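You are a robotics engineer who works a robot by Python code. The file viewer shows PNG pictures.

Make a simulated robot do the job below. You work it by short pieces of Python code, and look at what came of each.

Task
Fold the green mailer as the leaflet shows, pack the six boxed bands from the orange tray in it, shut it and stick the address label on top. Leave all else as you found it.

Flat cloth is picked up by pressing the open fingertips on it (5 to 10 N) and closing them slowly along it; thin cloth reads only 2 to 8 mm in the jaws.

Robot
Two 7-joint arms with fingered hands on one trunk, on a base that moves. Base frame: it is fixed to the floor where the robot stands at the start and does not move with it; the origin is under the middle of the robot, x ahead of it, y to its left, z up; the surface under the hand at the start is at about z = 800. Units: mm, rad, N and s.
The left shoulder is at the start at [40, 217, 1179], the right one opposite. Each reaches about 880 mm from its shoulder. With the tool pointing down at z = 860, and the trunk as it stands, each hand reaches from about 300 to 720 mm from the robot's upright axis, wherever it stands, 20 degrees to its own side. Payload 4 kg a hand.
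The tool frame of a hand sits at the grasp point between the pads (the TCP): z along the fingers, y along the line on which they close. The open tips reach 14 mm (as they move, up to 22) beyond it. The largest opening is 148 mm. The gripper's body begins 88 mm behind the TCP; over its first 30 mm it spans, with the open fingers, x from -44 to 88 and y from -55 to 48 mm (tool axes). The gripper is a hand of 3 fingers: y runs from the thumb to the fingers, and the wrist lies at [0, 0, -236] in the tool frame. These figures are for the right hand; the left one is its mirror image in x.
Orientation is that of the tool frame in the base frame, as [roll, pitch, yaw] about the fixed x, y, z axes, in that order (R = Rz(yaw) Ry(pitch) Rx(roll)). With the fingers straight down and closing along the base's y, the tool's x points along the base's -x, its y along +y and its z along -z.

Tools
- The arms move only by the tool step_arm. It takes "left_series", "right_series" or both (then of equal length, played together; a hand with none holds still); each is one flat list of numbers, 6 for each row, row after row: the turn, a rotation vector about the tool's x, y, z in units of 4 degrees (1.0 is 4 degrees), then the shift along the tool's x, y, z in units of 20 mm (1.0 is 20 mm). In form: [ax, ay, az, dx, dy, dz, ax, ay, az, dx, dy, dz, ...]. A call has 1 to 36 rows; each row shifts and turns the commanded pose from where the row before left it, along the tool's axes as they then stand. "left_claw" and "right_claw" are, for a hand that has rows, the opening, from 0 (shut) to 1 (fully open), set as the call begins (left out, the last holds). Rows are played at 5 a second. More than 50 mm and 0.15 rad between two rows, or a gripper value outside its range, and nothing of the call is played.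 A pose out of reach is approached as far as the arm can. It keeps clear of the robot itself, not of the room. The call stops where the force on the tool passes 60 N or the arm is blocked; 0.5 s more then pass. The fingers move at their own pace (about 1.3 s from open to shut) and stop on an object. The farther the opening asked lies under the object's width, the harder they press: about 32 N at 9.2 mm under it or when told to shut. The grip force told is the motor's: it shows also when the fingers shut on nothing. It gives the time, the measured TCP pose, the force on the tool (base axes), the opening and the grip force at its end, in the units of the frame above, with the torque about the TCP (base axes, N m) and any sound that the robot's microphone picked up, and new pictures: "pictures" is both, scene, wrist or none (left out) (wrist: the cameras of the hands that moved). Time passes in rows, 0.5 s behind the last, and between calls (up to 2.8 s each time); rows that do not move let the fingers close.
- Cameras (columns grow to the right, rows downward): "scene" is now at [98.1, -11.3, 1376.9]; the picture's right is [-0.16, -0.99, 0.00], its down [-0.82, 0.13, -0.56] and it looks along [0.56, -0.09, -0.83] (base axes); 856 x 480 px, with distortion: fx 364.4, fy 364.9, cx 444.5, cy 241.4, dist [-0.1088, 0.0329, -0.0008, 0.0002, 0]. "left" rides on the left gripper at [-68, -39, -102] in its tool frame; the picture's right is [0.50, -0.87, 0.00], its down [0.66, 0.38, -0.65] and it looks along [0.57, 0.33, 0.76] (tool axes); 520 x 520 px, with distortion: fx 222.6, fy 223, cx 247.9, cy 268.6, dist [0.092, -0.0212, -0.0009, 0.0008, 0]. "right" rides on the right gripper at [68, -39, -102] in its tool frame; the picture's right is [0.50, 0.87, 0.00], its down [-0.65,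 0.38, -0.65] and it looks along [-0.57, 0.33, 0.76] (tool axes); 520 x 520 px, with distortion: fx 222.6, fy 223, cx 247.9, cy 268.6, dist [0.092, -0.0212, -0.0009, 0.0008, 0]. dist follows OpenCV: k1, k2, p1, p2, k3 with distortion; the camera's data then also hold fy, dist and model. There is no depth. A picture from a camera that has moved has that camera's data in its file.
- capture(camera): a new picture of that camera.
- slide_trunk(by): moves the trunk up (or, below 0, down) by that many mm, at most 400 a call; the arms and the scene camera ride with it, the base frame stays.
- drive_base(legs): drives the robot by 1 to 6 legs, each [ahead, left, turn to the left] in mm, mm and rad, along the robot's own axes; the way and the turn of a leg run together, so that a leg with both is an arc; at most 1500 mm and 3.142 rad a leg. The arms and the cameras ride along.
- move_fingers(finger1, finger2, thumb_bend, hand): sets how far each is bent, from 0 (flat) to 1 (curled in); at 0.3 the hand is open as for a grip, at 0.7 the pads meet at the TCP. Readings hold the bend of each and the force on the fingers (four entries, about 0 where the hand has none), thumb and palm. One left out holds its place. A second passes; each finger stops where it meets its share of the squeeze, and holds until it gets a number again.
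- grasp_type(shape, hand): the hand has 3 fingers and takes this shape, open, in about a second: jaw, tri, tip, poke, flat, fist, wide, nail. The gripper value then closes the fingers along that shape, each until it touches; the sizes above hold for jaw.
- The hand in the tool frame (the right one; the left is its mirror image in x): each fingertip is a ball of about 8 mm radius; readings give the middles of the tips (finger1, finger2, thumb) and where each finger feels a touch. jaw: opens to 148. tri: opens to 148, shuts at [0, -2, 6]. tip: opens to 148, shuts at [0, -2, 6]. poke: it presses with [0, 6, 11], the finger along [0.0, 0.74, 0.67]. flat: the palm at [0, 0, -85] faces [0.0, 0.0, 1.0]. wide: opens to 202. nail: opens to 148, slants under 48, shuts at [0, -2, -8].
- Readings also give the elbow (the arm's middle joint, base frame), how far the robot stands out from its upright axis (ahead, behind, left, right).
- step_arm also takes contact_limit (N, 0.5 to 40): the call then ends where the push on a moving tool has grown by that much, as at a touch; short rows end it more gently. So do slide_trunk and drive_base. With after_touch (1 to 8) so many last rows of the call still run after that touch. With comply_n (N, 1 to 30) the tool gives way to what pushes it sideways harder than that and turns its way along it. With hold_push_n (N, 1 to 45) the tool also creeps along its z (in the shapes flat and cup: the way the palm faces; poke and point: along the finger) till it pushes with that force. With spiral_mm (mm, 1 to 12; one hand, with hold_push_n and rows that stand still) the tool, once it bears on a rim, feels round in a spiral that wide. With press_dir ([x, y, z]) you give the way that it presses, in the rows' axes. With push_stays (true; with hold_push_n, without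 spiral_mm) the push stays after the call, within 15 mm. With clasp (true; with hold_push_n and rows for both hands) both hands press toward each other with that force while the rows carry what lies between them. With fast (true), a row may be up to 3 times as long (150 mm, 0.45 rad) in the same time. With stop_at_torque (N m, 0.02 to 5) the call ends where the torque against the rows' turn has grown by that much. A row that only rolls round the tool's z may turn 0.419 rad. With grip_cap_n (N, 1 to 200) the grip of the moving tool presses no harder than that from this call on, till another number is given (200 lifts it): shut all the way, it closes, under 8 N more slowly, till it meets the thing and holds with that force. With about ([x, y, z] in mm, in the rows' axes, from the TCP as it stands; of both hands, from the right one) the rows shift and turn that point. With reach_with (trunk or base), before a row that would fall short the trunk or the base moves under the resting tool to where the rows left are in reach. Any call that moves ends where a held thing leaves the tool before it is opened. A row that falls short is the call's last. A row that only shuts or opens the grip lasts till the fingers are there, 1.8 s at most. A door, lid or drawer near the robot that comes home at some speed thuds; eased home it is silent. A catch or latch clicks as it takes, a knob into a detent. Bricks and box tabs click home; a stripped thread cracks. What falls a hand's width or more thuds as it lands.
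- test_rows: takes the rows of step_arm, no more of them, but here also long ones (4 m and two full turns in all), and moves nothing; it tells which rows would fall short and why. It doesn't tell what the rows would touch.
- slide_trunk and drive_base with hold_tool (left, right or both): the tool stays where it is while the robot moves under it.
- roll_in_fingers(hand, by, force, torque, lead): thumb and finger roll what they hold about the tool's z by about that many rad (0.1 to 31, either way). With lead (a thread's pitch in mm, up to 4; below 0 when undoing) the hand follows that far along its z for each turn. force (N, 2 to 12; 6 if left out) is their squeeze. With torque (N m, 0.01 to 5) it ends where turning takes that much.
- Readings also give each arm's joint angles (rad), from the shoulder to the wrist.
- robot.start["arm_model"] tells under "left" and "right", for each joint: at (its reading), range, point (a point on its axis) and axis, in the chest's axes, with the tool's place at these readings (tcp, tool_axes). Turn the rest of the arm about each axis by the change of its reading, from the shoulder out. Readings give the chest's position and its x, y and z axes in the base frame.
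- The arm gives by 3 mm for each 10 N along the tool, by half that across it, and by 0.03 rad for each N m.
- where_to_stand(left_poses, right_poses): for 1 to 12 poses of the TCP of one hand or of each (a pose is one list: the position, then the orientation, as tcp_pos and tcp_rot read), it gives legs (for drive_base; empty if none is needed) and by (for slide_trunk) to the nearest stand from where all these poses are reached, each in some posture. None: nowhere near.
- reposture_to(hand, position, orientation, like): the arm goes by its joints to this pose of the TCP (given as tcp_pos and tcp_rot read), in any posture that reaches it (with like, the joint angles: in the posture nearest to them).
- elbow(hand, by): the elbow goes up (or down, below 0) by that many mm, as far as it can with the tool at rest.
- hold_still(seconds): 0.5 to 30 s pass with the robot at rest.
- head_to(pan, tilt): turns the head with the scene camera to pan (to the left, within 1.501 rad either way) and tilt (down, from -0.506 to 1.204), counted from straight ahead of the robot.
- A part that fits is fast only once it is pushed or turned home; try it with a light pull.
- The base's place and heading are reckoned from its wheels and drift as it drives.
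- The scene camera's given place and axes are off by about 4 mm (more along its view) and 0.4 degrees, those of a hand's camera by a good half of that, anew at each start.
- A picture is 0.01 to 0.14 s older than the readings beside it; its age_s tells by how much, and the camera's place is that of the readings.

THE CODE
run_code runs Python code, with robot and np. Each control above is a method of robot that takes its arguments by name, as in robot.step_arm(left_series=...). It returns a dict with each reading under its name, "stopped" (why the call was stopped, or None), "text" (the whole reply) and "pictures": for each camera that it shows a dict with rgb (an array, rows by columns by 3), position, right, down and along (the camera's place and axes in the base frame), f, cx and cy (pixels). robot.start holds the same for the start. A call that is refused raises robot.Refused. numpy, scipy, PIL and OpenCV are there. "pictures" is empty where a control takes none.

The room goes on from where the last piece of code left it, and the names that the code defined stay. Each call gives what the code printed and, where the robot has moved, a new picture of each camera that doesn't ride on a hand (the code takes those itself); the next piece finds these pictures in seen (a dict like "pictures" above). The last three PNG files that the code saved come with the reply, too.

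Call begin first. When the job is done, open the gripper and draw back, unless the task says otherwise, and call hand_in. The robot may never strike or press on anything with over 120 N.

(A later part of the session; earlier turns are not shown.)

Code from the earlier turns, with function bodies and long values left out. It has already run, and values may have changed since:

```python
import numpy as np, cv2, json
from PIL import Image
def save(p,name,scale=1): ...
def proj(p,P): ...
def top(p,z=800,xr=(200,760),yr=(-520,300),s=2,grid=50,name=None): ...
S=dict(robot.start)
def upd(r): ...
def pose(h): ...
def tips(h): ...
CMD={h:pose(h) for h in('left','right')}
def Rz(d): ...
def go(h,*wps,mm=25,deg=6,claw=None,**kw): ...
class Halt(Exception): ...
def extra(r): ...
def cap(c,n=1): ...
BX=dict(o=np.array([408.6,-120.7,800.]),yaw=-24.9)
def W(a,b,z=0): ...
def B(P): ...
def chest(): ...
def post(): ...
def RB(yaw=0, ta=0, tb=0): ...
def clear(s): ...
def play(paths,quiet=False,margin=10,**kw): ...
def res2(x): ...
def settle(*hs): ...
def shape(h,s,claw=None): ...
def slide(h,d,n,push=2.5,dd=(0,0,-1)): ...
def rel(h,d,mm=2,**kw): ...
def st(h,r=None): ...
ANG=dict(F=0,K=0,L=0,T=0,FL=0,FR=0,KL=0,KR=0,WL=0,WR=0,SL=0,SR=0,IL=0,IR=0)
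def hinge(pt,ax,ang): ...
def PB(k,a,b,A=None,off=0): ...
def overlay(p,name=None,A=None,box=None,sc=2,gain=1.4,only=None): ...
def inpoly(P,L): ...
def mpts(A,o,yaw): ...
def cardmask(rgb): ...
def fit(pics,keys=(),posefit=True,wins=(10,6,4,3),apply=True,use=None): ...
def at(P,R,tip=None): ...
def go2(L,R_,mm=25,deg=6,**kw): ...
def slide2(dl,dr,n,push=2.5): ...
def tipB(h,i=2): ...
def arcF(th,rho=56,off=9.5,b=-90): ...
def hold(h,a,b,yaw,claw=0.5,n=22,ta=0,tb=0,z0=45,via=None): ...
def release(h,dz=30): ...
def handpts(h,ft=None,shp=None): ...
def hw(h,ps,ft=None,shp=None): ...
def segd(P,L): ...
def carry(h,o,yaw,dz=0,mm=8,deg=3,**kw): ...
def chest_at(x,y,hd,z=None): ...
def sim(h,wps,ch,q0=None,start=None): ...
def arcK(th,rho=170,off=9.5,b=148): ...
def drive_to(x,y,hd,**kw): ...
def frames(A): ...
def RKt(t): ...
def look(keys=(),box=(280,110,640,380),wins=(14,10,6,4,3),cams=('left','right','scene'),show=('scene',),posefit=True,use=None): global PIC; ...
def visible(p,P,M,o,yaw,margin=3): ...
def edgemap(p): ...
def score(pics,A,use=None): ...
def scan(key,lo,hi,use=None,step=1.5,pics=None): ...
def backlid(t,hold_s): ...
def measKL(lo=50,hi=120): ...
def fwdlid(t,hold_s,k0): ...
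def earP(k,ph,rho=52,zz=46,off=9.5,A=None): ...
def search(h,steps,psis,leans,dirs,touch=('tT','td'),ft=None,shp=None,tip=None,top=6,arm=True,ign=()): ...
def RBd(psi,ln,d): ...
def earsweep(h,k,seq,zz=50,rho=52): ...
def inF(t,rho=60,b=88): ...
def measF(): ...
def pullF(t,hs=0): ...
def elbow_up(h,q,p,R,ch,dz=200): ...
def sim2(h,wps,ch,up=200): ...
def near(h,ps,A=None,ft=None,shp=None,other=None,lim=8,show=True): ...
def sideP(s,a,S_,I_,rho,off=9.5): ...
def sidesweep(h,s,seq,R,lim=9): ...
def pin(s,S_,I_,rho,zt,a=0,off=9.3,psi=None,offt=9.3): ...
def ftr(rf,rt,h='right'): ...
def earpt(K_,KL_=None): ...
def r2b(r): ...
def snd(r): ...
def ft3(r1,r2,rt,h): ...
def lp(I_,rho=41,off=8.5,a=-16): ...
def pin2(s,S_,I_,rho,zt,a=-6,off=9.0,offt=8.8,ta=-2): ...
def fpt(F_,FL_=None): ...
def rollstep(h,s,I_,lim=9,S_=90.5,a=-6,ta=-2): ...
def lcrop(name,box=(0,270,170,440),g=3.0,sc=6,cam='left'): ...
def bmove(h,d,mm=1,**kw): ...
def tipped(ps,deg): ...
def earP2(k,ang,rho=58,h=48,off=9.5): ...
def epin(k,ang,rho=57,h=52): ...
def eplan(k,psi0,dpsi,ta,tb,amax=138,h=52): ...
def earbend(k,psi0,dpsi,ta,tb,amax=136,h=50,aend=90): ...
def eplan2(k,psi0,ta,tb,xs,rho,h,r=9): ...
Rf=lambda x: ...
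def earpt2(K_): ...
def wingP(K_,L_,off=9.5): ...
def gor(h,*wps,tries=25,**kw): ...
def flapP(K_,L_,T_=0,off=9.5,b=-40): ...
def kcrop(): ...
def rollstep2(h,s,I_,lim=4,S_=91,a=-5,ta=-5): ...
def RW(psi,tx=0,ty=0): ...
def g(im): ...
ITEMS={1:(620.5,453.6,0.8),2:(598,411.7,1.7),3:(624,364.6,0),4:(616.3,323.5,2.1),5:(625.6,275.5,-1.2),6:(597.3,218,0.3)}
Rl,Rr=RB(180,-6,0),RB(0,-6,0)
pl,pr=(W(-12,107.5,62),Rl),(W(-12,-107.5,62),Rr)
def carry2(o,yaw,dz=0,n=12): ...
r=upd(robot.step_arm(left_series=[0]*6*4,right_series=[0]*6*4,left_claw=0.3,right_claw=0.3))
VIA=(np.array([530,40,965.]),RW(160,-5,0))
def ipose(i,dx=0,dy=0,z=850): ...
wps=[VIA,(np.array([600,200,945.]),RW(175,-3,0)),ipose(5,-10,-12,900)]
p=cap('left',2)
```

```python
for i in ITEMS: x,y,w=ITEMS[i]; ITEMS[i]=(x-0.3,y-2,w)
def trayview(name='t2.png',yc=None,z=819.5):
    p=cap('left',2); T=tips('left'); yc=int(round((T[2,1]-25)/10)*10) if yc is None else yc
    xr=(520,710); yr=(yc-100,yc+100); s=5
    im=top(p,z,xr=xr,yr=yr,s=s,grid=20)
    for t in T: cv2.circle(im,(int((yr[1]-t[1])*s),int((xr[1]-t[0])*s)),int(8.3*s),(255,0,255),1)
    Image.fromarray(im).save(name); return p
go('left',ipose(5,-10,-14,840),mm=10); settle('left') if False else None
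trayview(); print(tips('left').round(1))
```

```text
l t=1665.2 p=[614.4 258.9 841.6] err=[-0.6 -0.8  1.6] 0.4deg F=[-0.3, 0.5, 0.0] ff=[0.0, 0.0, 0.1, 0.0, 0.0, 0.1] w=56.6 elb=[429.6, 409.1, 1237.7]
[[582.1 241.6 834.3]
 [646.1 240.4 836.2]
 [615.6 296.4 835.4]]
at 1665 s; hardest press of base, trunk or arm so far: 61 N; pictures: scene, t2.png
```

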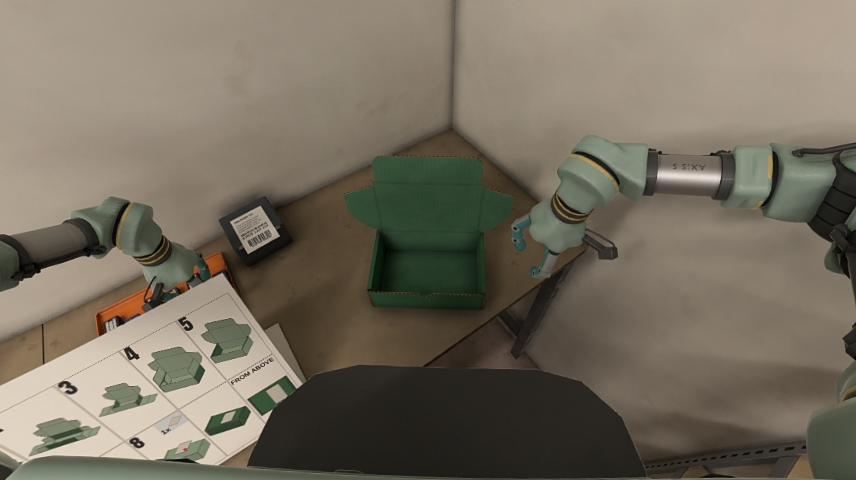

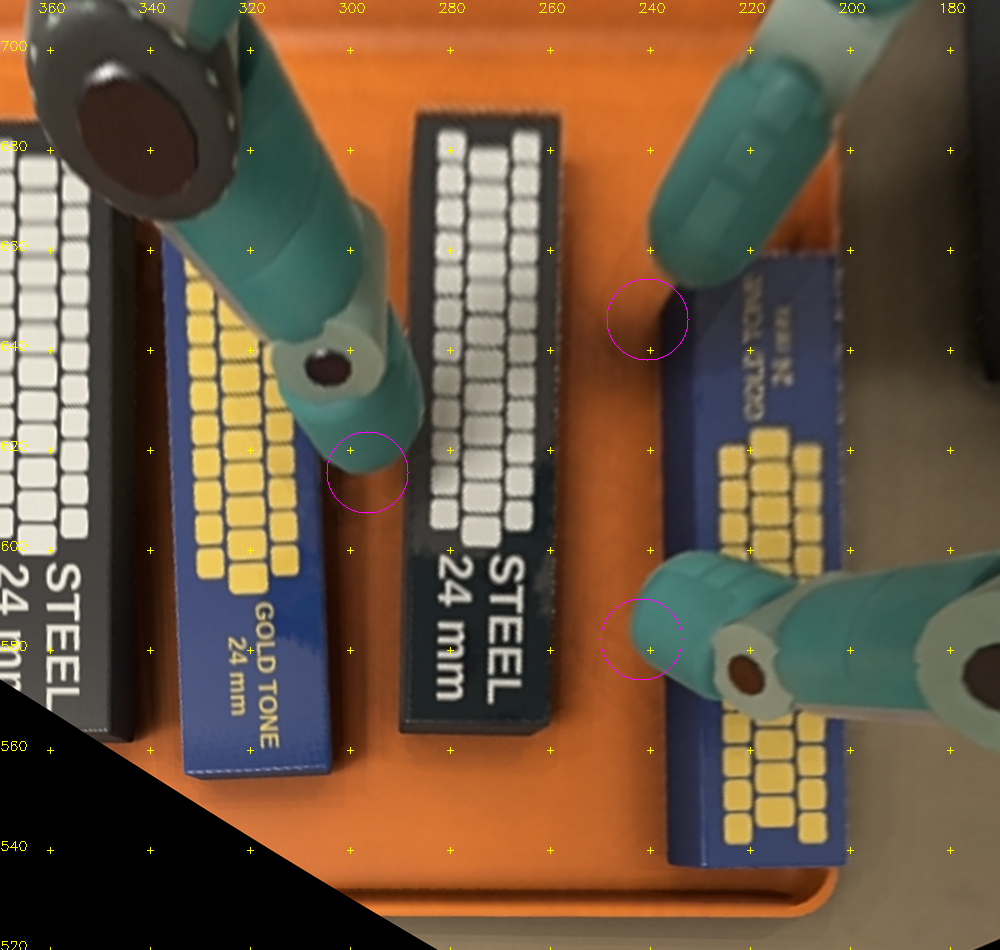

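```python
def lt(): print('tips',tips('left').round(1).tolist(),'F',S['left_ft_force'],'ff',S['left_finger forces'],'w',S['left_grip_width'])
def down(h,z,lim=2,mm=1.5):
    p=CMD[h][0].copy(); p[2]=z
    r=go(h,p,mm=mm,contact_limit=lim,quiet=True); print('stop:',r['stopped']); return r
go('left',ipose(5,-10,-13.2,831),mm=3,quiet=True); lt()
down('left',815); lt(); trayview();
```

```text
tips [[583.3, 243.2, 823.7], [647.3, 242.1, 825.4], [616.7, 298.0, 824.8]] F [0.1, -0.4, -0.7] ff [0.0, 0.0, 0.0, 0.0, 0.0, 0.0] w 56.6
  >> stopped in row 10 (left hand): the force on the tool changed by as much as was asked; the commanded pose now lies on the row's line, as far along as the tool got
stop: stopped in row 10 (left hand): the force on the tool changed by as much as was asked; the commanded pose now lies on the row's line, as far along as the tool got
tips [[584.0, 241.8, 813.6], [647.9, 242.1, 814.3], [617.3, 298.0, 813.7]] F [-0.6, 0.2, 0.6] ff [0.3, 0.2, 0.0, 0.1, 0.0, 0.0] w 57.2
at 1669 s; hardest press of base, trunk or arm so far: 61 N; pictures: scene, t2.png
```

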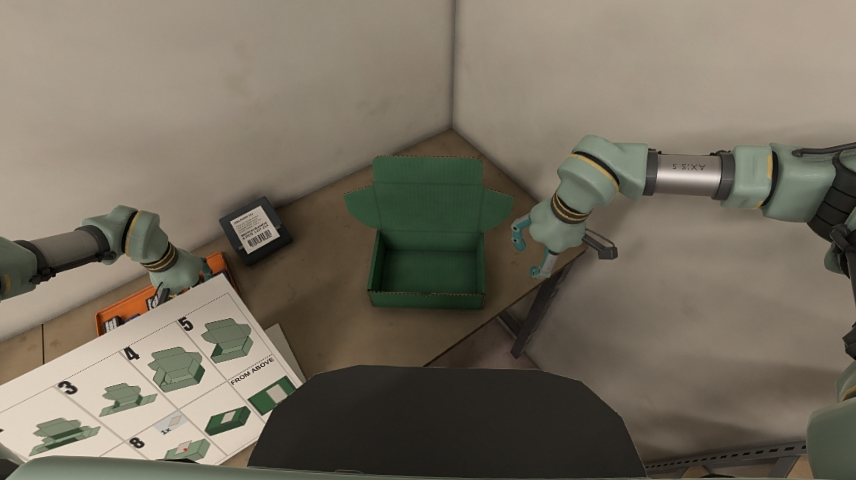

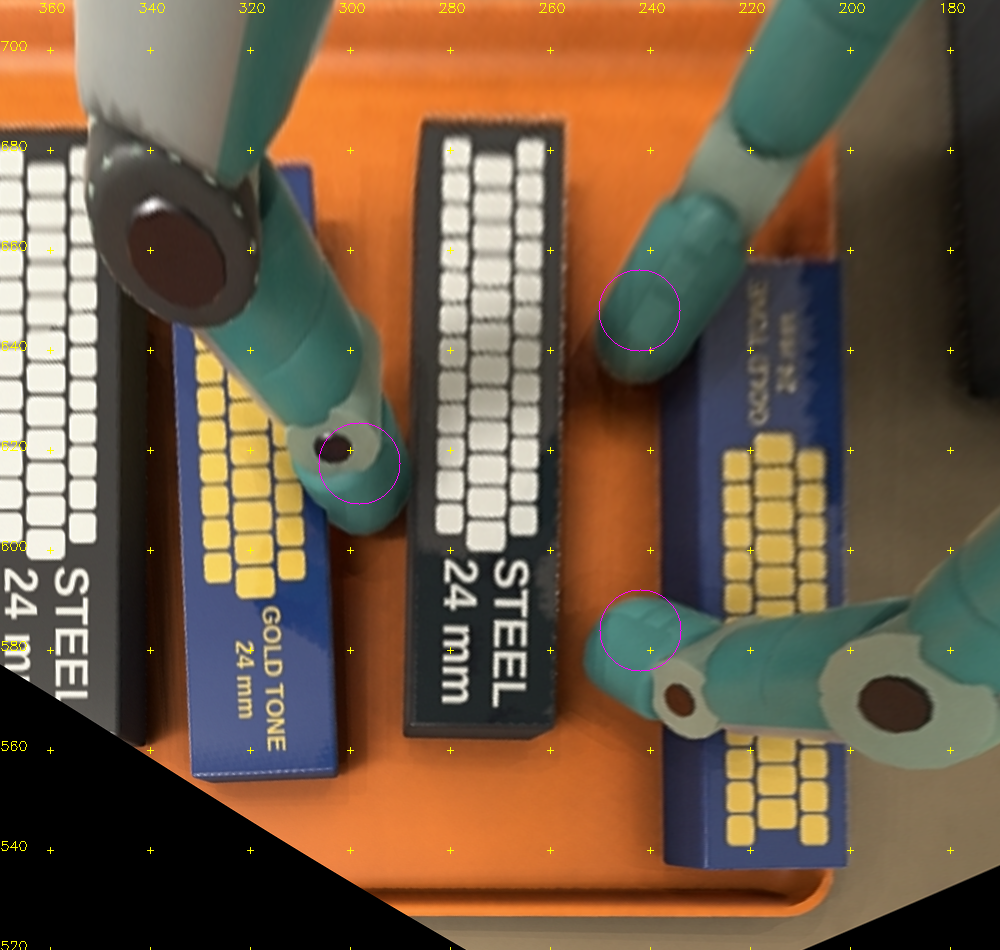

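```python
def grab(cap_=10):
    r=upd(robot.step_arm(left_series=[0]*6*7,left_claw=0,grip_cap_n=cap_)); extra(r); lt()
go('left',CMD['left'][0]+[0,0,1.2],quiet=True); grab()
go('left',CMD['left'][0]+[0,0,40],mm=6,quiet=True); r=upd(robot.hold_still(seconds=1)); print(S['left_mean force']); lt()
p=cap('left',2); save(p,'l.png',1.8)
```

```text
tips [[606.0, 252.0, 817.2], [630.6, 251.6, 819.7], [618.0, 293.8, 816.7]] F [0.5, -0.3, 0.6] ff [7.9, 4.2, 0.1, 0.1, 12.2, 0.1] w 35.4
[0.15, -0.11, -0.96]
tips [[605.4, 250.8, 859.0], [631.0, 252.2, 862.0], [617.6, 292.6, 858.5]] F [-0.1, 0.7, -1.6] ff [8.5, 4.7, 0.1, 0.1, 13.4, 0.0] w 35.4
at 1675 s; hardest press of base, trunk or arm so far: 61 N; pictures: scene, l.png
```

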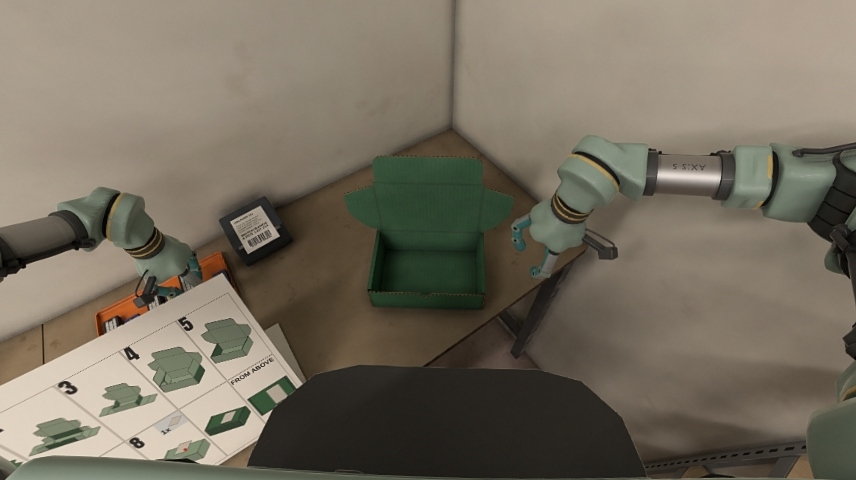

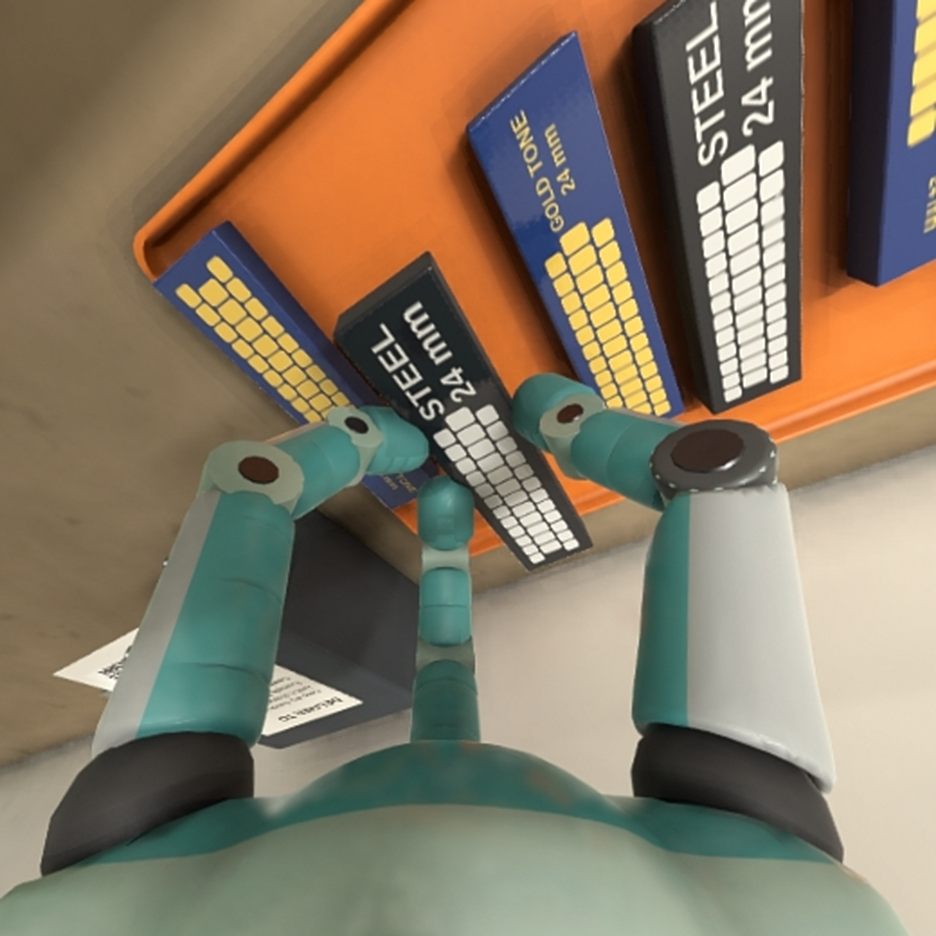

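```python
def heldview(name='t2.png',dz=0):
    p=cap('left',2); P,R=pose('left'); s=5
    # plane of the item's top, in a frame level with the floor and turned with the hand
    ex=R@[1,0,0]; ex[2]=0; ex/=np.linalg.norm(ex); ey=np.cross([0,0,1],ex)
    xs=np.arange(90,-70,-1/s); ys=np.arange(60,-40,-1/s); Y,X=np.meshgrid(ys,xs)
    Q=P+X.reshape(-1,1)*ex+Y.reshape(-1,1)*ey+[0,0,dz]; uv=proj(p,Q).astype(np.float32)
    im=cv2.remap(p['rgb'],uv[:,0].reshape(X.shape),uv[:,1].reshape(X.shape),cv2.INTER_CUBIC)
    for x in range(-60,90,20):
        cv2.putText(im,str(x),(0,int((90-x)*s)),0,.45,(255,255,0),1)
        for y in range(-40,61,10): cv2.drawMarker(im,(int((60-y)*s),int((90-x)*s)),(255,255,0),cv2.MARKER_CROSS,7,1)
    for y in range(-40,61,20): cv2.putText(im,str(y),(int((60-y)*s)-10,12),0,.45,(255,255,0),1)
    if name: Image.fromarray(im).save(name)
    return im
heldview(dz=-1); print(pose('left'),S['left_fingertips'])
def ppose(b,z,a=-2): return (W(a,b-12.4,z),RB(180,-2,0))
for b in(-58,-9,40): near('left',ppose(b,17)); near('left',ppose(b,120,-8))
```

```text
(array([616.4, 259.8, 863.7]), array([[ 0.99906427, -0.02383219,  0.03609169],
       [-0.02398215, -0.99970544,  0.00372759],
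       [ 0.03599222, -0.00458966, -0.99934153]])) [[-10.9, 9.3, 4.3], [14.7, 7.3, 2.2], [0.2, -32.8, 5.4]]
{'tT-base': 1, '1T-base': 2, '2p-IR': 3, 'tT-table': 3, '1T-table': 4, '2T-base': 5, '2p-KR': 5, '2p-MR': 5, '1p-IR': 5, 'td-base': 6, '1d-base': 7, '1p-FR': 7, '1p-MR': 7, '2m-IR': 7, '2T-table': 7}
{}
{'tT-base': 1, '1T-base': 2, 'tT-table': 3, '1T-table': 4, '2T-base': 5, 'td-base': 6, '1d-base': 7, '2T-table': 7}
{}
{'tT-base': 1, '1T-base': 2, 'tT-table': 3, '1T-table': 4, '2T-base': 5, 'td-base': 6, '1d-base': 7, '2T-table': 7}
{}
at 1675 s; hardest press of base, trunk or arm so far: 61 N; pictures: t2.png
```

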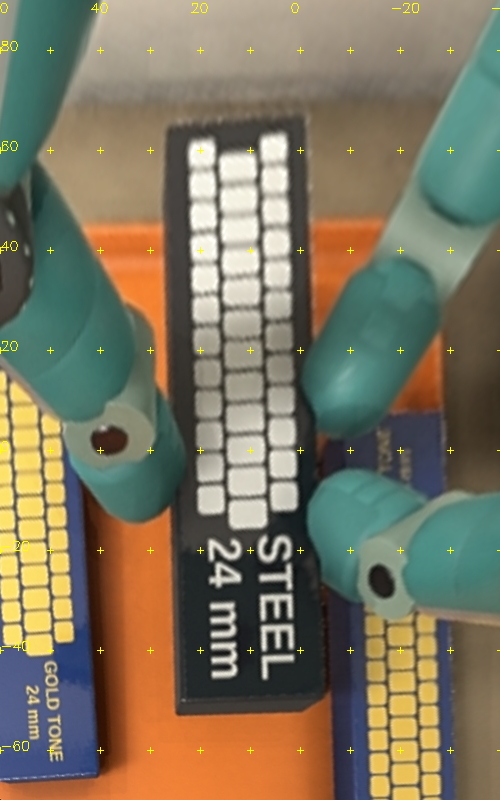

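```python
down('left',815,lim=1.5); lt()
heldview(dz=819.5-pose('left')[0][2]);
```

```text
>> stopped in row 30 (left hand): the force on the tool changed by as much as was asked; the commanded pose now lies on the row's line, as far along as the tool got
stop: stopped in row 30 (left hand): the force on the tool changed by as much as was asked; the commanded pose now lies on the row's line, as far along as the tool got
tips [[604.1, 251.2, 815.8], [629.6, 252.6, 818.9], [616.1, 293.0, 815.4]] F [-0.1, 0.1, -0.1] ff [8.3, 4.9, 0.0, 0.1, 13.5, 0.1] w 35.5
at 1682 s; hardest press of base, trunk or arm so far: 61 N; pictures: scene, t2.png
```

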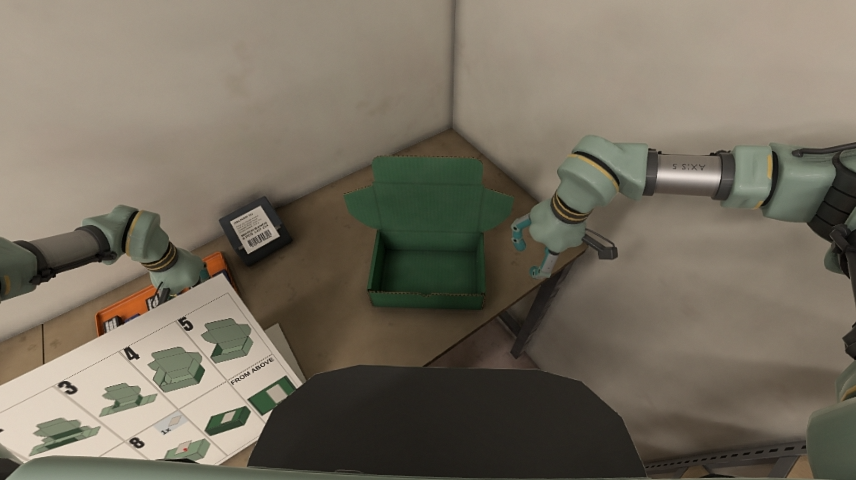

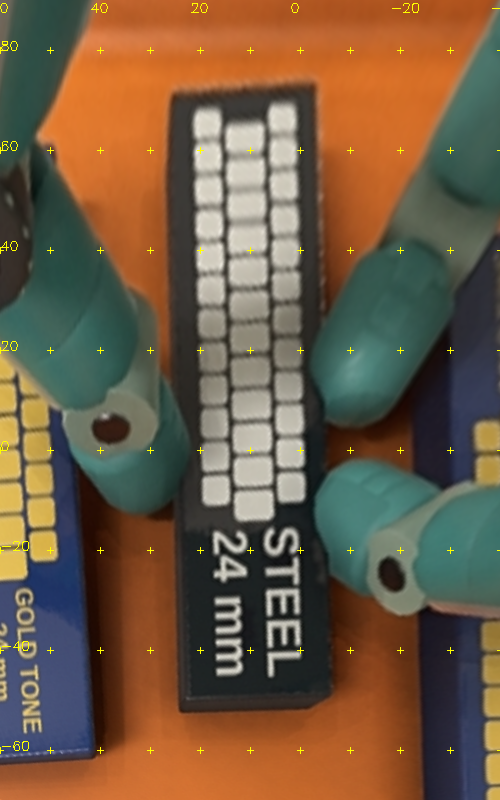

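```python
def claw(c,n=3,h='left',**kw):
    r=upd(robot.step_arm(**{h+'_series':[0]*6*n,h+'_claw':c},**kw)); extra(r); return r
go('left',CMD['left'][0]+[0,-4,0.6],mm=2,quiet=True); claw(0.37); lt()
go('left',CMD['left'][0]+[3,3,0],mm=2,quiet=True); lt()
grab(7); print(S['left_fingertips']); a=heldview(None,dz=819.5-pose('left')[0][2]); z0=pose('left')[0][2]
go('left',CMD['left'][0]+[0,0,40],mm=6,quiet=True); lt(); b=heldview(None,dz=819.5-z0)
Image.fromarray(np.hstack([a,b])).save('t2.png')
```

```text
tips [[583.6, 239.8, 815.7], [644.1, 238.8, 817.7], [614.4, 292.3, 817.2]] F [-1.4, 0.8, 1.3] ff [0.3, 1.2, 0.1, 0.1, 0.0, 0.0] w 54.9
tips [[588.2, 241.7, 814.4], [649.1, 238.5, 816.9], [619.0, 294.2, 815.9]] F [-0.2, 0.0, 0.0] ff [0.0, 0.0, 0.0, 0.1, 0.0, 0.1] w 55.5
tips [[603.1, 247.6, 815.3], [635.3, 246.0, 818.3], [618.0, 287.9, 815.1]] F [-0.6, -0.1, 0.0] ff [4.6, 2.5, 0.0, 0.0, 7.2, 0.0] w 36.9
[[-15.1, 11.5, 5.2], [17.3, 12.3, 3.4], [-1.1, -29.2, 6.1]]
tips [[601.6, 249.3, 857.9], [633.3, 247.7, 860.9], [618.5, 289.2, 857.6]] F [0.0, -0.9, -1.5] ff [5.4, 3.0, 0.0, 0.0, 8.5, 0.0] w 36.8
at 1690 s; hardest press of base, trunk or arm so far: 61 N; pictures: scene, t2.png
```

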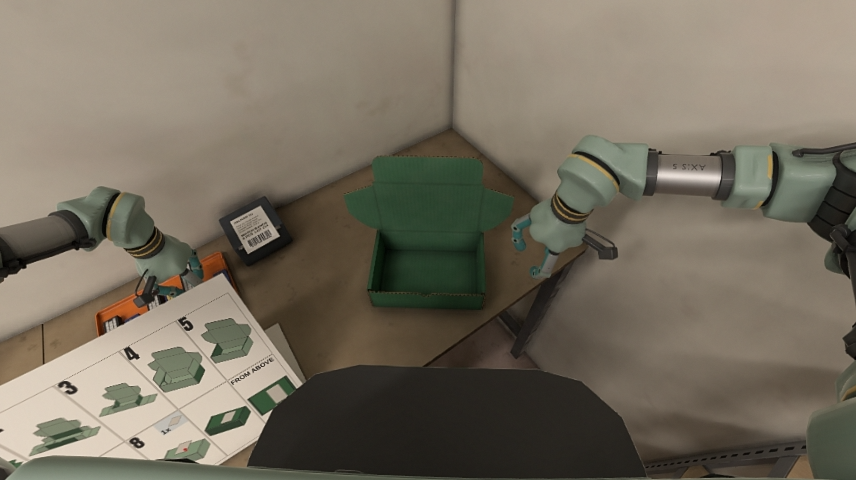

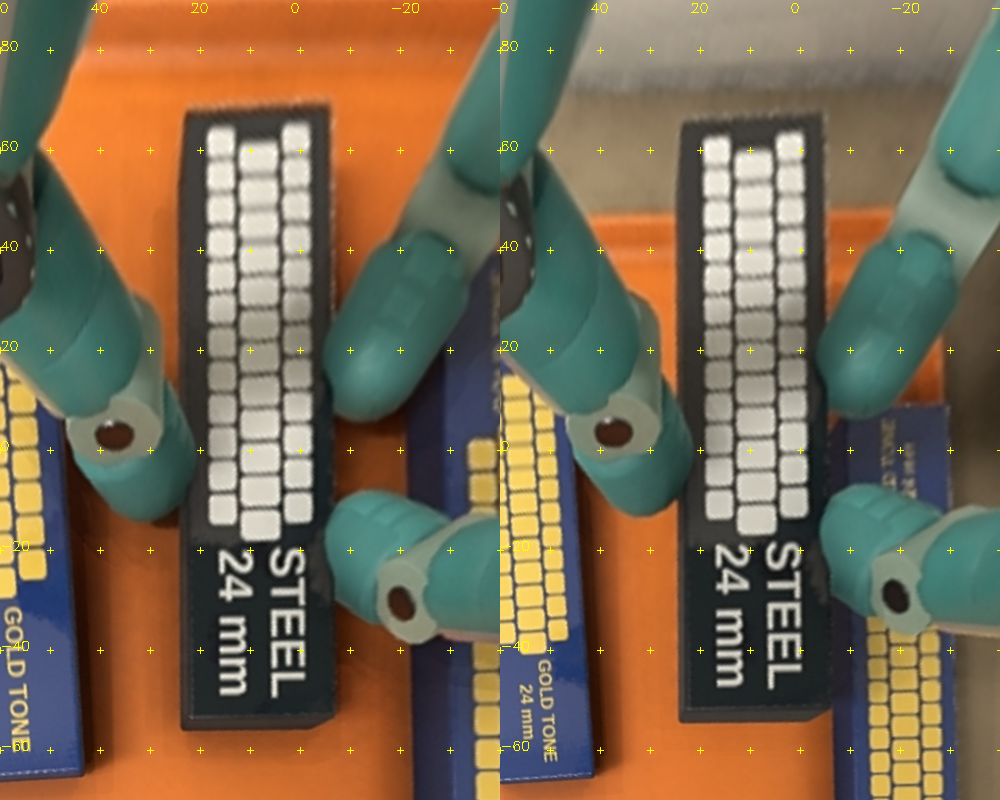

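```python
def ppose(b,z,a=-6,oy=8): return (W(a,b-oy,z),RB(180,-2,0))
def tobox(b):
    p=CMD['left'][0].copy(); p[2]=935
    go('left',p,(np.array([590,190,950.]),RW(175,-3,0)),(np.array([490,20,960.]),RW(160,-4,0)),(W(-30,100,140),RB(180,-4,0)),ppose(b,115,-12),mm=18,deg=4)
tobox(-54); post(); lt()
look(keys=None,show=()); fit(list(PIC.values()),keys=[],wins=(6,4,3),use=['F','SL','SR','base','K'])
overlay(PIC['left'],'left_o.png',sc=1.8); save(PIC['right'],'r.png',1.8)
near('left',ppose(-54,20,0)); near('left',ppose(-54,60))
```

```text
clear: {'lleaf': (23, 17), 'arms': (39, 37)}
l t=1698.9 p=[ 325.1 -214.6  915. ] err=[-2.6  0.6  0. ] 0.3deg F=[0.3, -0.3, -0.3] ff=[4.8, 2.6, 0.0, 0.0, 7.5, 0.0] w=36.9 elb=[405.0, 48.9, 1227.5]
left [325.1, -214.6, 915.0] elb [405.0, 48.9, 1227.5] [1.377, 0.143, -1.775, 1.471, -2.243, 1.566, 2.478]
right [225.0, -316.8, 949.5] elb [-48.5, -443.4, 1269.0] [1.475, 0.698, -1.834, 1.913, -2.215, 1.363, 2.03]
[552.0, 276.0, 305.0, 501.0] [-475.0, 30.0] [-52.9, 102.9, -0.654]
tips [[307.7, -215.2, 910.8], [331.5, -232.6, 912.4], [344.0, -191.7, 909.0]] F [0.3, -0.3, -0.3] ff [4.8, 2.6, 0.0, 0.0, 7.5, 0.0] w 36.9
fit [ 375.6 -173.9  -37.7] {} n 577 med 0.51
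{'tT-base': 4, '1T-base': 5, 'tT-table': 6, '2T-base': 7, '1T-table': 7}
{}
at 1699 s; hardest press of base, trunk or arm so far: 61 N; pictures: scene, left_o.png, r.png
```

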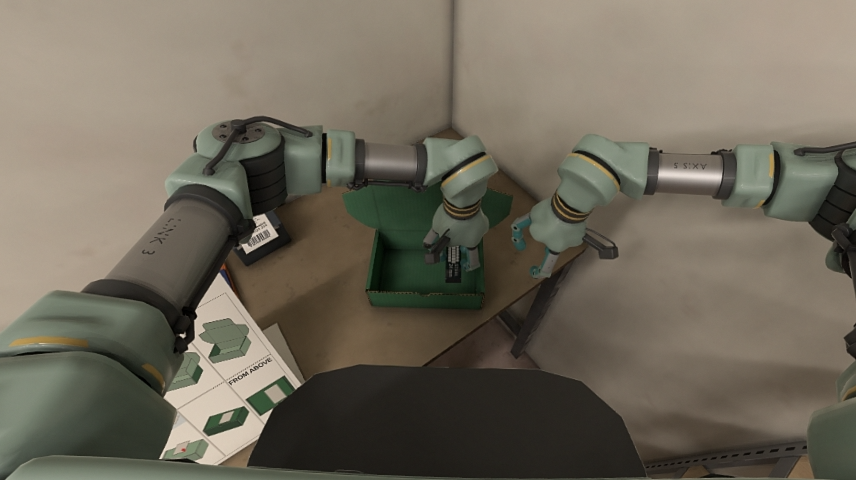

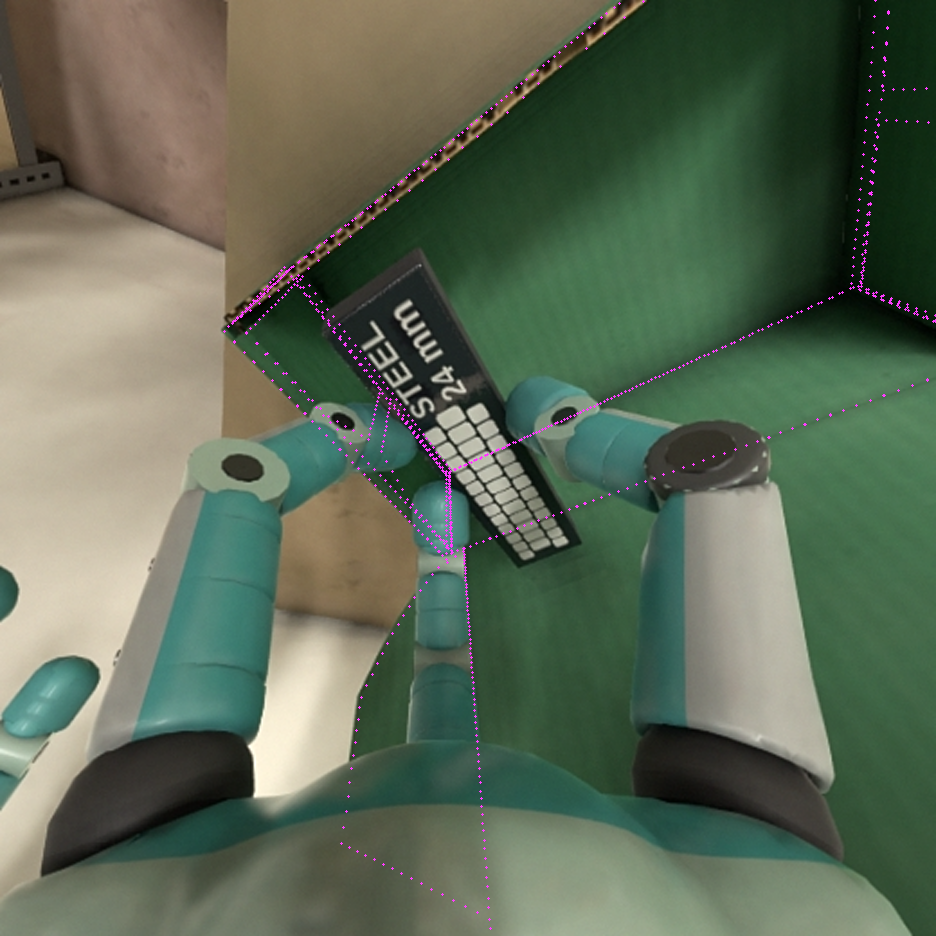

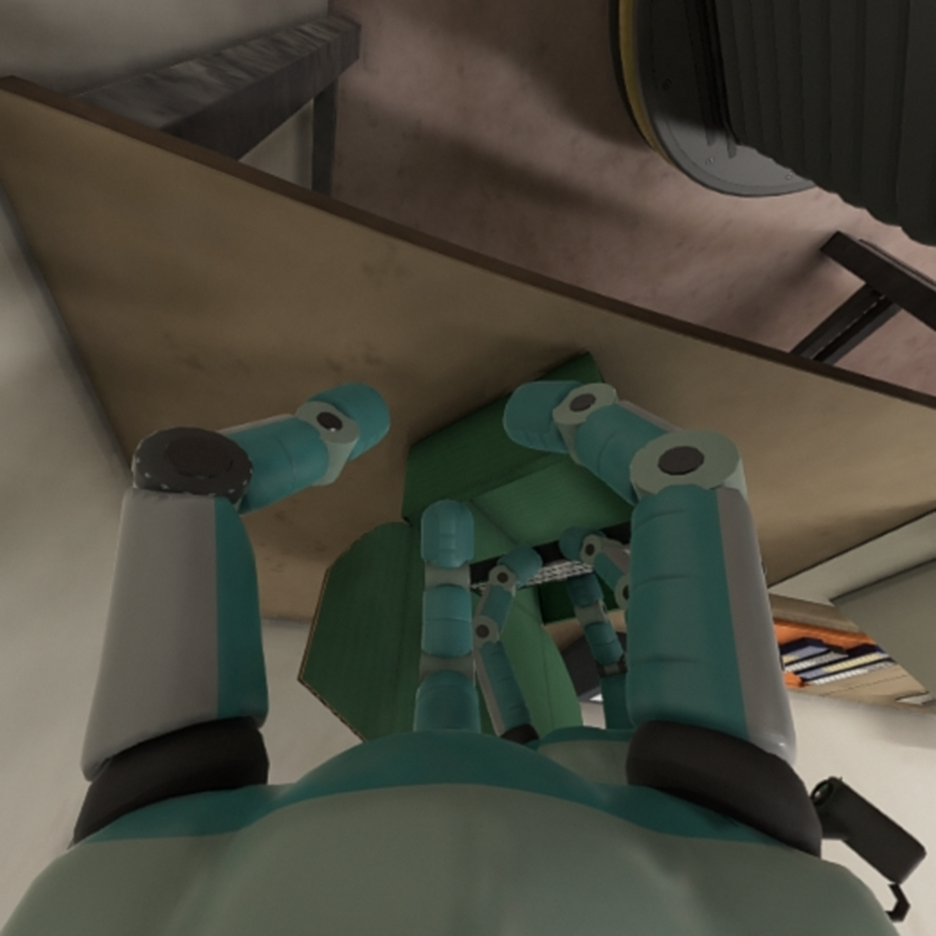

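```python
def place(b,layer,ox=7.5,oy=8,cl=0.35):
    a=6-ox; z0=19.7+13.5*layer
    go('left',ppose(b,85,a-7,oy),mm=8,quiet=True)
    r=go('left',ppose(b,z0+14,a-6,oy),ppose(b,z0+8,a,oy),mm=4,quiet=True,contact_limit=2.5); 
    if r['stopped']: lt(); raise Halt('early touch')
    down('left',800+z0-5,lim=1.8,mm=1.2); print('z',B(pose('left')[0]).round(1),B(tips('left')).round(1).tolist()); 
    claw(cl,4); lt()
    go('left',(CMD['left'][0]+[0,0,25],None),mm=4,quiet=True); go('left',ppose(b,115,-12,oy),mm=10,quiet=True)
place(-54,0)
def boxview(z=15.5,name='t2.png',cam='left'):
    p=cap(cam,2); s=4; As=np.arange(90,-90,-1/s); Bs=np.arange(130,-130,-1/s); Y,X=np.meshgrid(Bs,As)
    Q=BX['o']+np.c_[X.ravel(),Y.ravel(),np.full(X.size,z)]@Rz(BX['yaw']).T; uv=proj(p,Q).astype(np.float32)
    im=cv2.remap(np.clip(p['rgb']*1.5,0,255).astype(np.uint8),uv[:,0].reshape(X.shape),uv[:,1].reshape(X.shape),cv2.INTER_CUBIC)
    for x in range(-80,90,20):
        cv2.putText(im,str(x),(0,int((90-x)*s)),0,.45,(255,255,0),1)
        for y in range(-120,121,20): cv2.drawMarker(im,(int((130-y)*s),int((90-x)*s)),(255,255,0),cv2.MARKER_CROSS,7,1)
    for y in range(-120,121,20): cv2.putText(im,str(y),(int((130-y)*s)-10,12),0,.45,(255,255,0),1)
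    Image.fromarray(im).save(name)
boxview()
```

```text
>> stopped in row 10 (left hand): the force on the tool changed by as much as was asked; the commanded pose now lies on the row's line, as far along as the tool got
stop: stopped in row 10 (left hand): the force on the tool changed by as much as was asked; the commanded pose now lies on the row's line, as far along as the tool got
z [ -4.4 -62.3  20.9] [[-17.7, -73.4, 16.7], [11.8, -74.5, 18.5], [-3.4, -32.6, 14.9]]
tips [[301.0, -216.5, 814.4], [347.1, -252.7, 815.5], [355.0, -194.1, 815.0]] F [0.0, 0.1, -0.3] ff [0.1, 0.0, 0.0, 0.1, 0.1, 0.0] w 52.0
at 1712 s; hardest press of base, trunk or arm so far: 61 N; pictures: scene, t2.png
```

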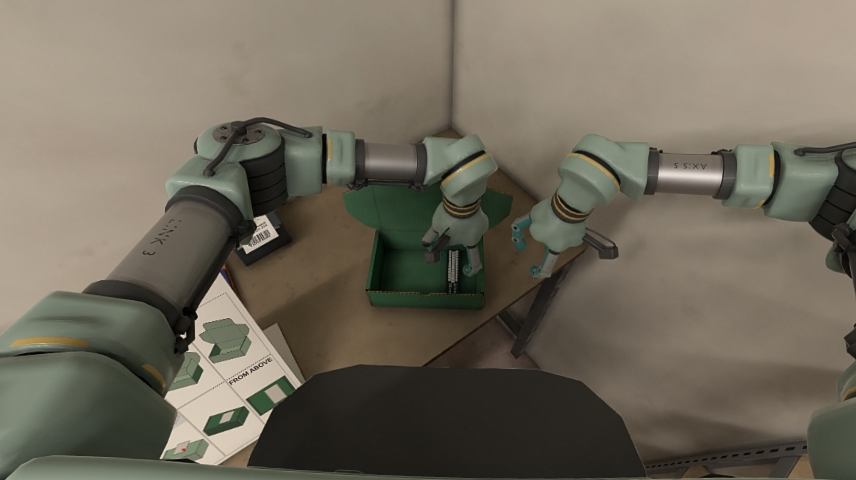

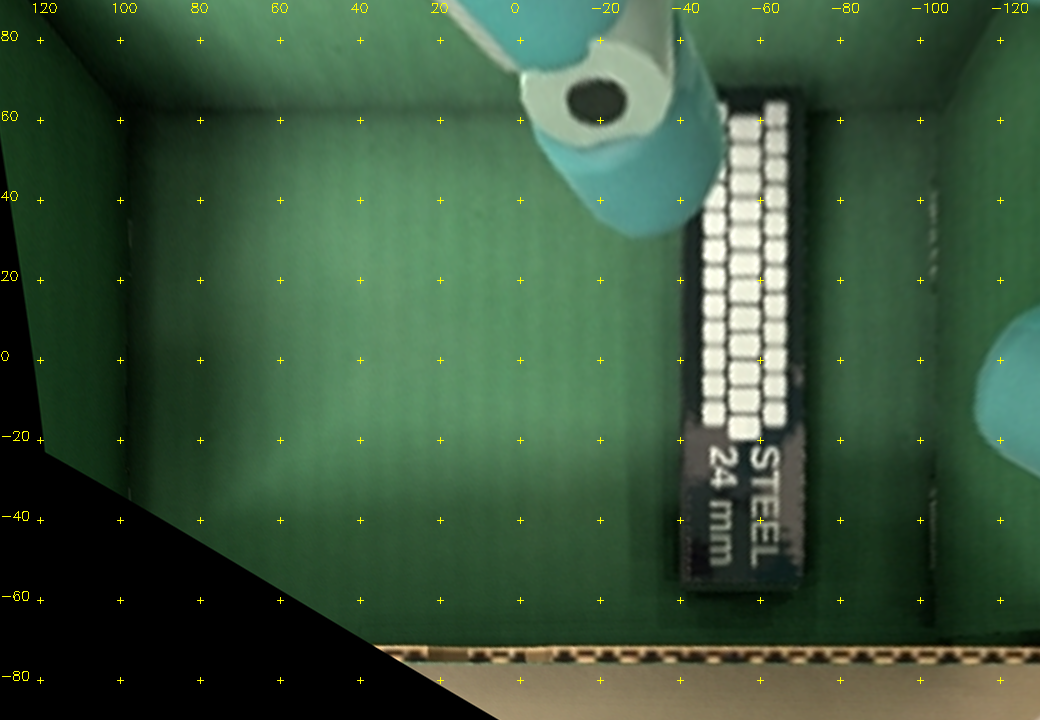

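```python
def totray(i,dx=0,dy=-12,z=845,cl=0.39):
    go('left',(W(-30,90,140),RB(180,-4,0)),(np.array([505,15,965.]),RW(160,-4,0)),(np.array([600,190,950.]),RW(175,-3,0)),ipose(i,dx,dy,915),claw=cl,mm=25,deg=5)
    go('left',ipose(i,dx,dy,z),mm=10,quiet=True); print('elbow',S['left_elbow'])
def thumb_to(x,y,z=None,mm=2):
    T=tips('left')[2]; go('left',CMD['left'][0]+[x-T[0],y-T[1],0 if z is None else z-T[2]],mm=mm,quiet=True)
totray(4,0,-17,840); thumb_to(616,341.5,831); lt(); trayview();
```

```text
clear: {'lleaf': (37, 14)}
l t=1718.4 p=[613.7 303.4 914. ] err=[-2.9 -1.1 -1. ] 0.4deg F=[-0.3, -0.1, -0.2] ff=[0.1, 0.0, 0.0, 0.0, 0.0, 0.1] w=58.0 elb=[401.7, 464.6, 1273.3]
elbow [414.2, 436.1, 1237.1]
tips [[587.5, 285.7, 830.2], [651.5, 286.7, 832.8], [617.4, 341.3, 830.9]] F [0.0, 0.2, 0.5] ff [0.1, 0.0, 0.1, 0.0, 0.0, 0.1] w 58.0
at 1721 s; hardest press of base, trunk or arm so far: 61 N; pictures: scene, t2.png
```

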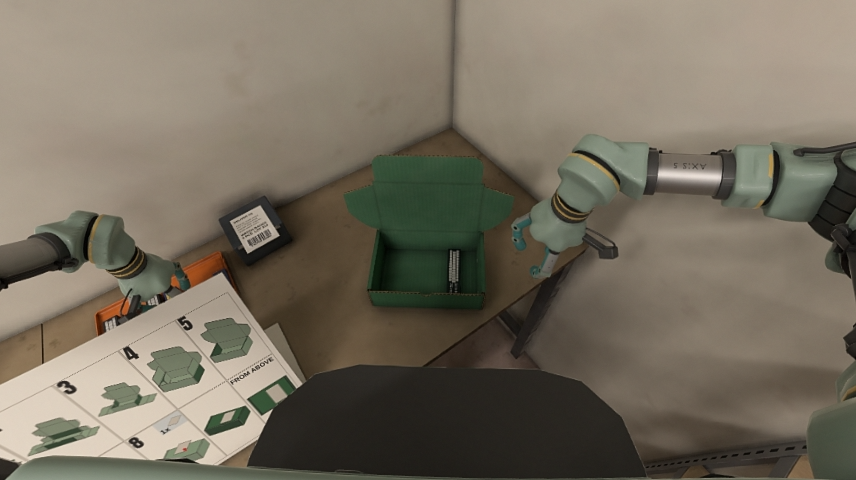

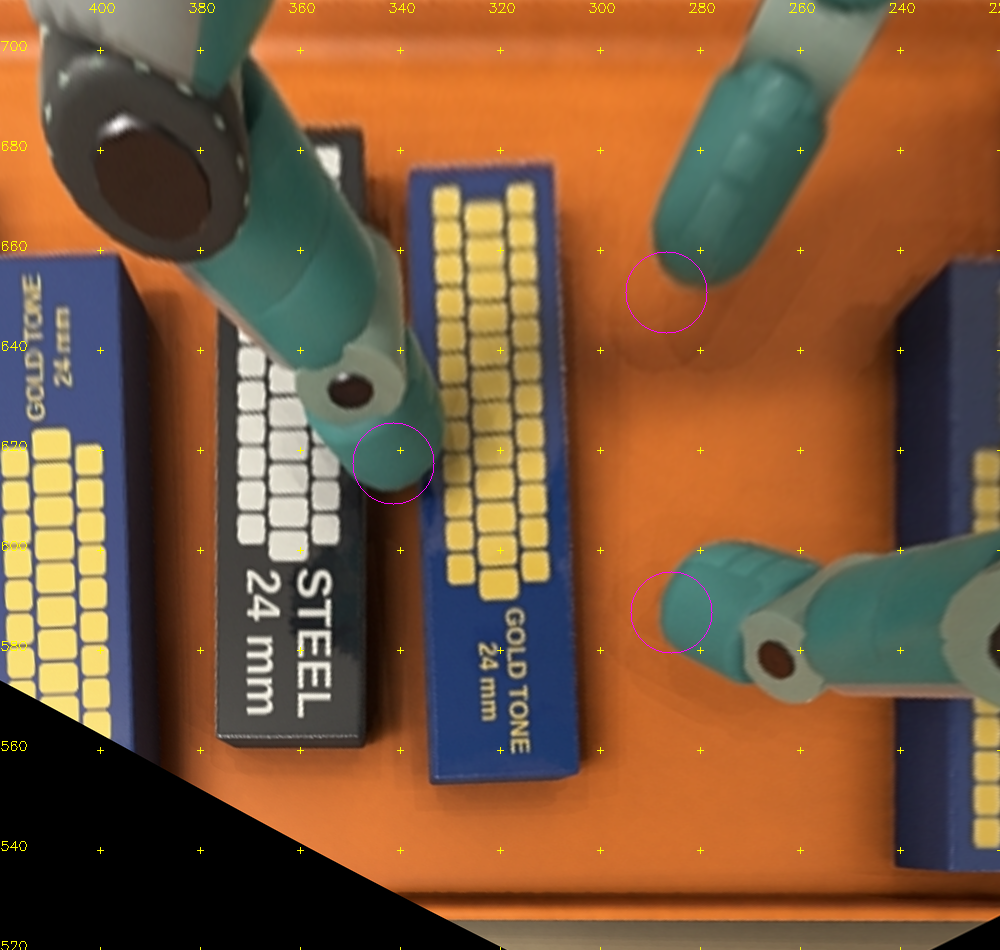

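```python
down('left',825,lim=1.3,mm=1); lt()
go('left',CMD['left'][0]+[0,-16,0],mm=2,quiet=True,contact_limit=4); lt()
go('left',CMD['left'][0]+[0,5,3],mm=2,quiet=True); lt(); trayview();
```

```text
>> stopped in row 10 (left hand): the force on the tool changed by as much as was asked; the commanded pose now lies on the row's line, as far along as the tool got
stop: stopped in row 10 (left hand): the force on the tool changed by as much as was asked; the commanded pose now lies on the row's line, as far along as the tool got
tips [[585.8, 285.0, 823.2], [649.8, 286.1, 825.5], [615.6, 340.7, 823.8]] F [0.2, -0.1, 1.5] ff [0.0, 0.0, 0.1, 0.1, 1.3, 0.0] w 58.2
tips [[586.6, 270.6, 823.1], [650.7, 271.7, 825.7], [615.7, 324.8, 824.2]] F [-0.3, 1.1, -0.1] ff [0.0, 0.1, 0.0, 0.0, 1.1, 0.1] w 56.9
tips [[586.1, 274.6, 826.1], [650.1, 275.5, 828.8], [615.7, 330.1, 826.7]] F [-0.3, 0.5, -0.1] ff [0.0, 0.0, 0.1, 0.0, 0.0, 0.1] w 56.5
at 1727 s; hardest press of base, trunk or arm so far: 61 N; pictures: scene, t2.png
```

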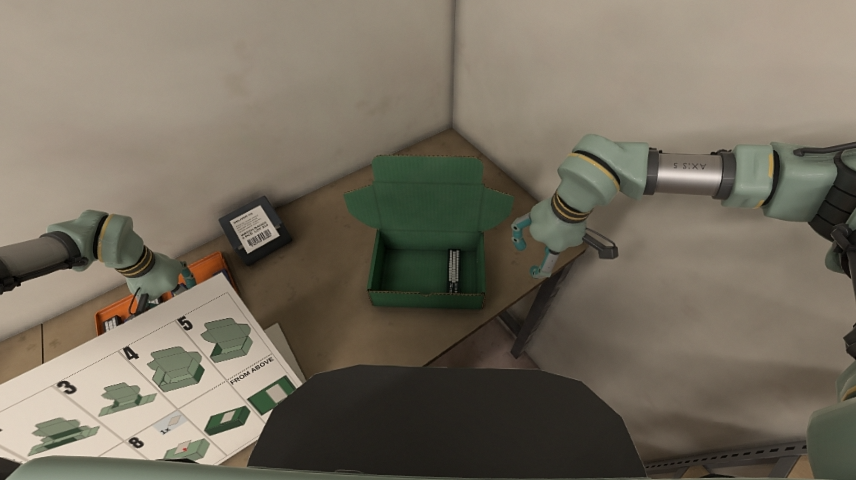

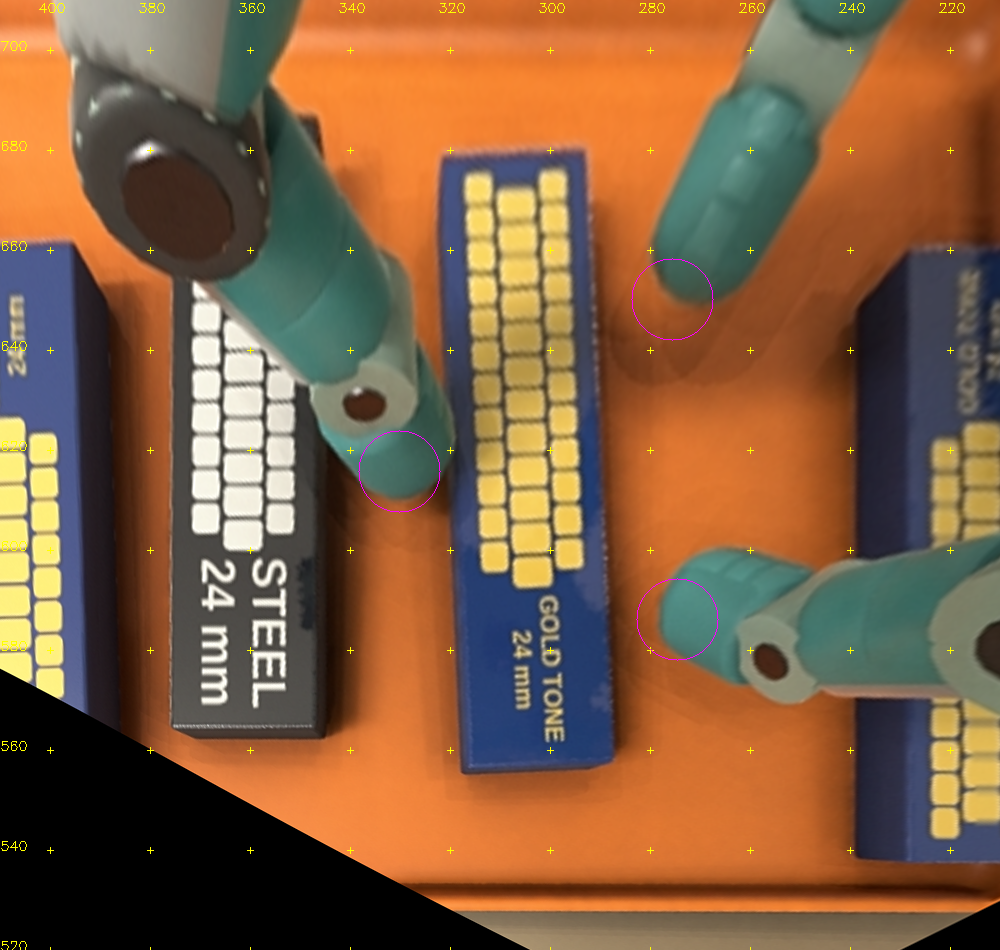

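```python
def pick(i,dy=-7,cl=0.37,fix=0):
    P,R=ipose(i,-7.5,dy,831); go('left',(P,R),claw=cl,mm=3,quiet=True); claw(cl,2)
    e=P-pose('left')[0]; go('left',CMD['left'][0]+[e[0],e[1],0],quiet=True)
    down('left',816,lim=1.6,mm=1.2); lt()
    if tips('left')[:,2].min()>816: raise Halt('touched early')
    go('left',CMD['left'][0]+[0,fix,0.6],quiet=True); grab(7); print(S['left_fingertips']); z0=pose('left')[0][2]
    a=heldview(None,dz=819.5-z0)
    go('left',CMD['left'][0]+[0,0,40],mm=6,quiet=True); lt(); b=heldview(None,dz=819.5-z0)
    Image.fromarray(np.hstack([a,b])).save('h.png')
ITEMS[4]=(616.5,305.2,2.4); pick(4)
```

```text
>> stopped in row 11 (left hand): the force on the tool changed by as much as was asked; the commanded pose now lies on the row's line, as far along as the tool got
stop: stopped in row 11 (left hand): the force on the tool changed by as much as was asked; the commanded pose now lies on the row's line, as far along as the tool got
tips [[580.1, 279.2, 813.6], [639.9, 280.4, 816.0], [606.6, 332.8, 815.2]] F [0.1, -0.8, 1.5] ff [1.5, 0.0, 0.0, 0.0, 0.0, 0.1] w 54.1
tips [[590.6, 284.3, 815.3], [626.3, 284.9, 817.2], [606.0, 326.3, 814.3]] F [0.5, -0.1, 0.5] ff [4.9, 3.7, 0.1, 0.1, 8.1, 0.0] w 36.8
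[[-16.9, 12.4, 4.8], [18.8, 13.2, 4.3], [0.1, -29.0, 6.6]]
tips [[593.5, 285.6, 855.3], [625.9, 286.9, 858.3], [608.1, 328.0, 854.2]] F [-0.5, 0.6, -0.7] ff [5.0, 3.5, 0.0, 0.1, 8.3, 0.1] w 34.7
at 1737 s; hardest press of base, trunk or arm so far: 61 N; pictures: scene, h.png
```

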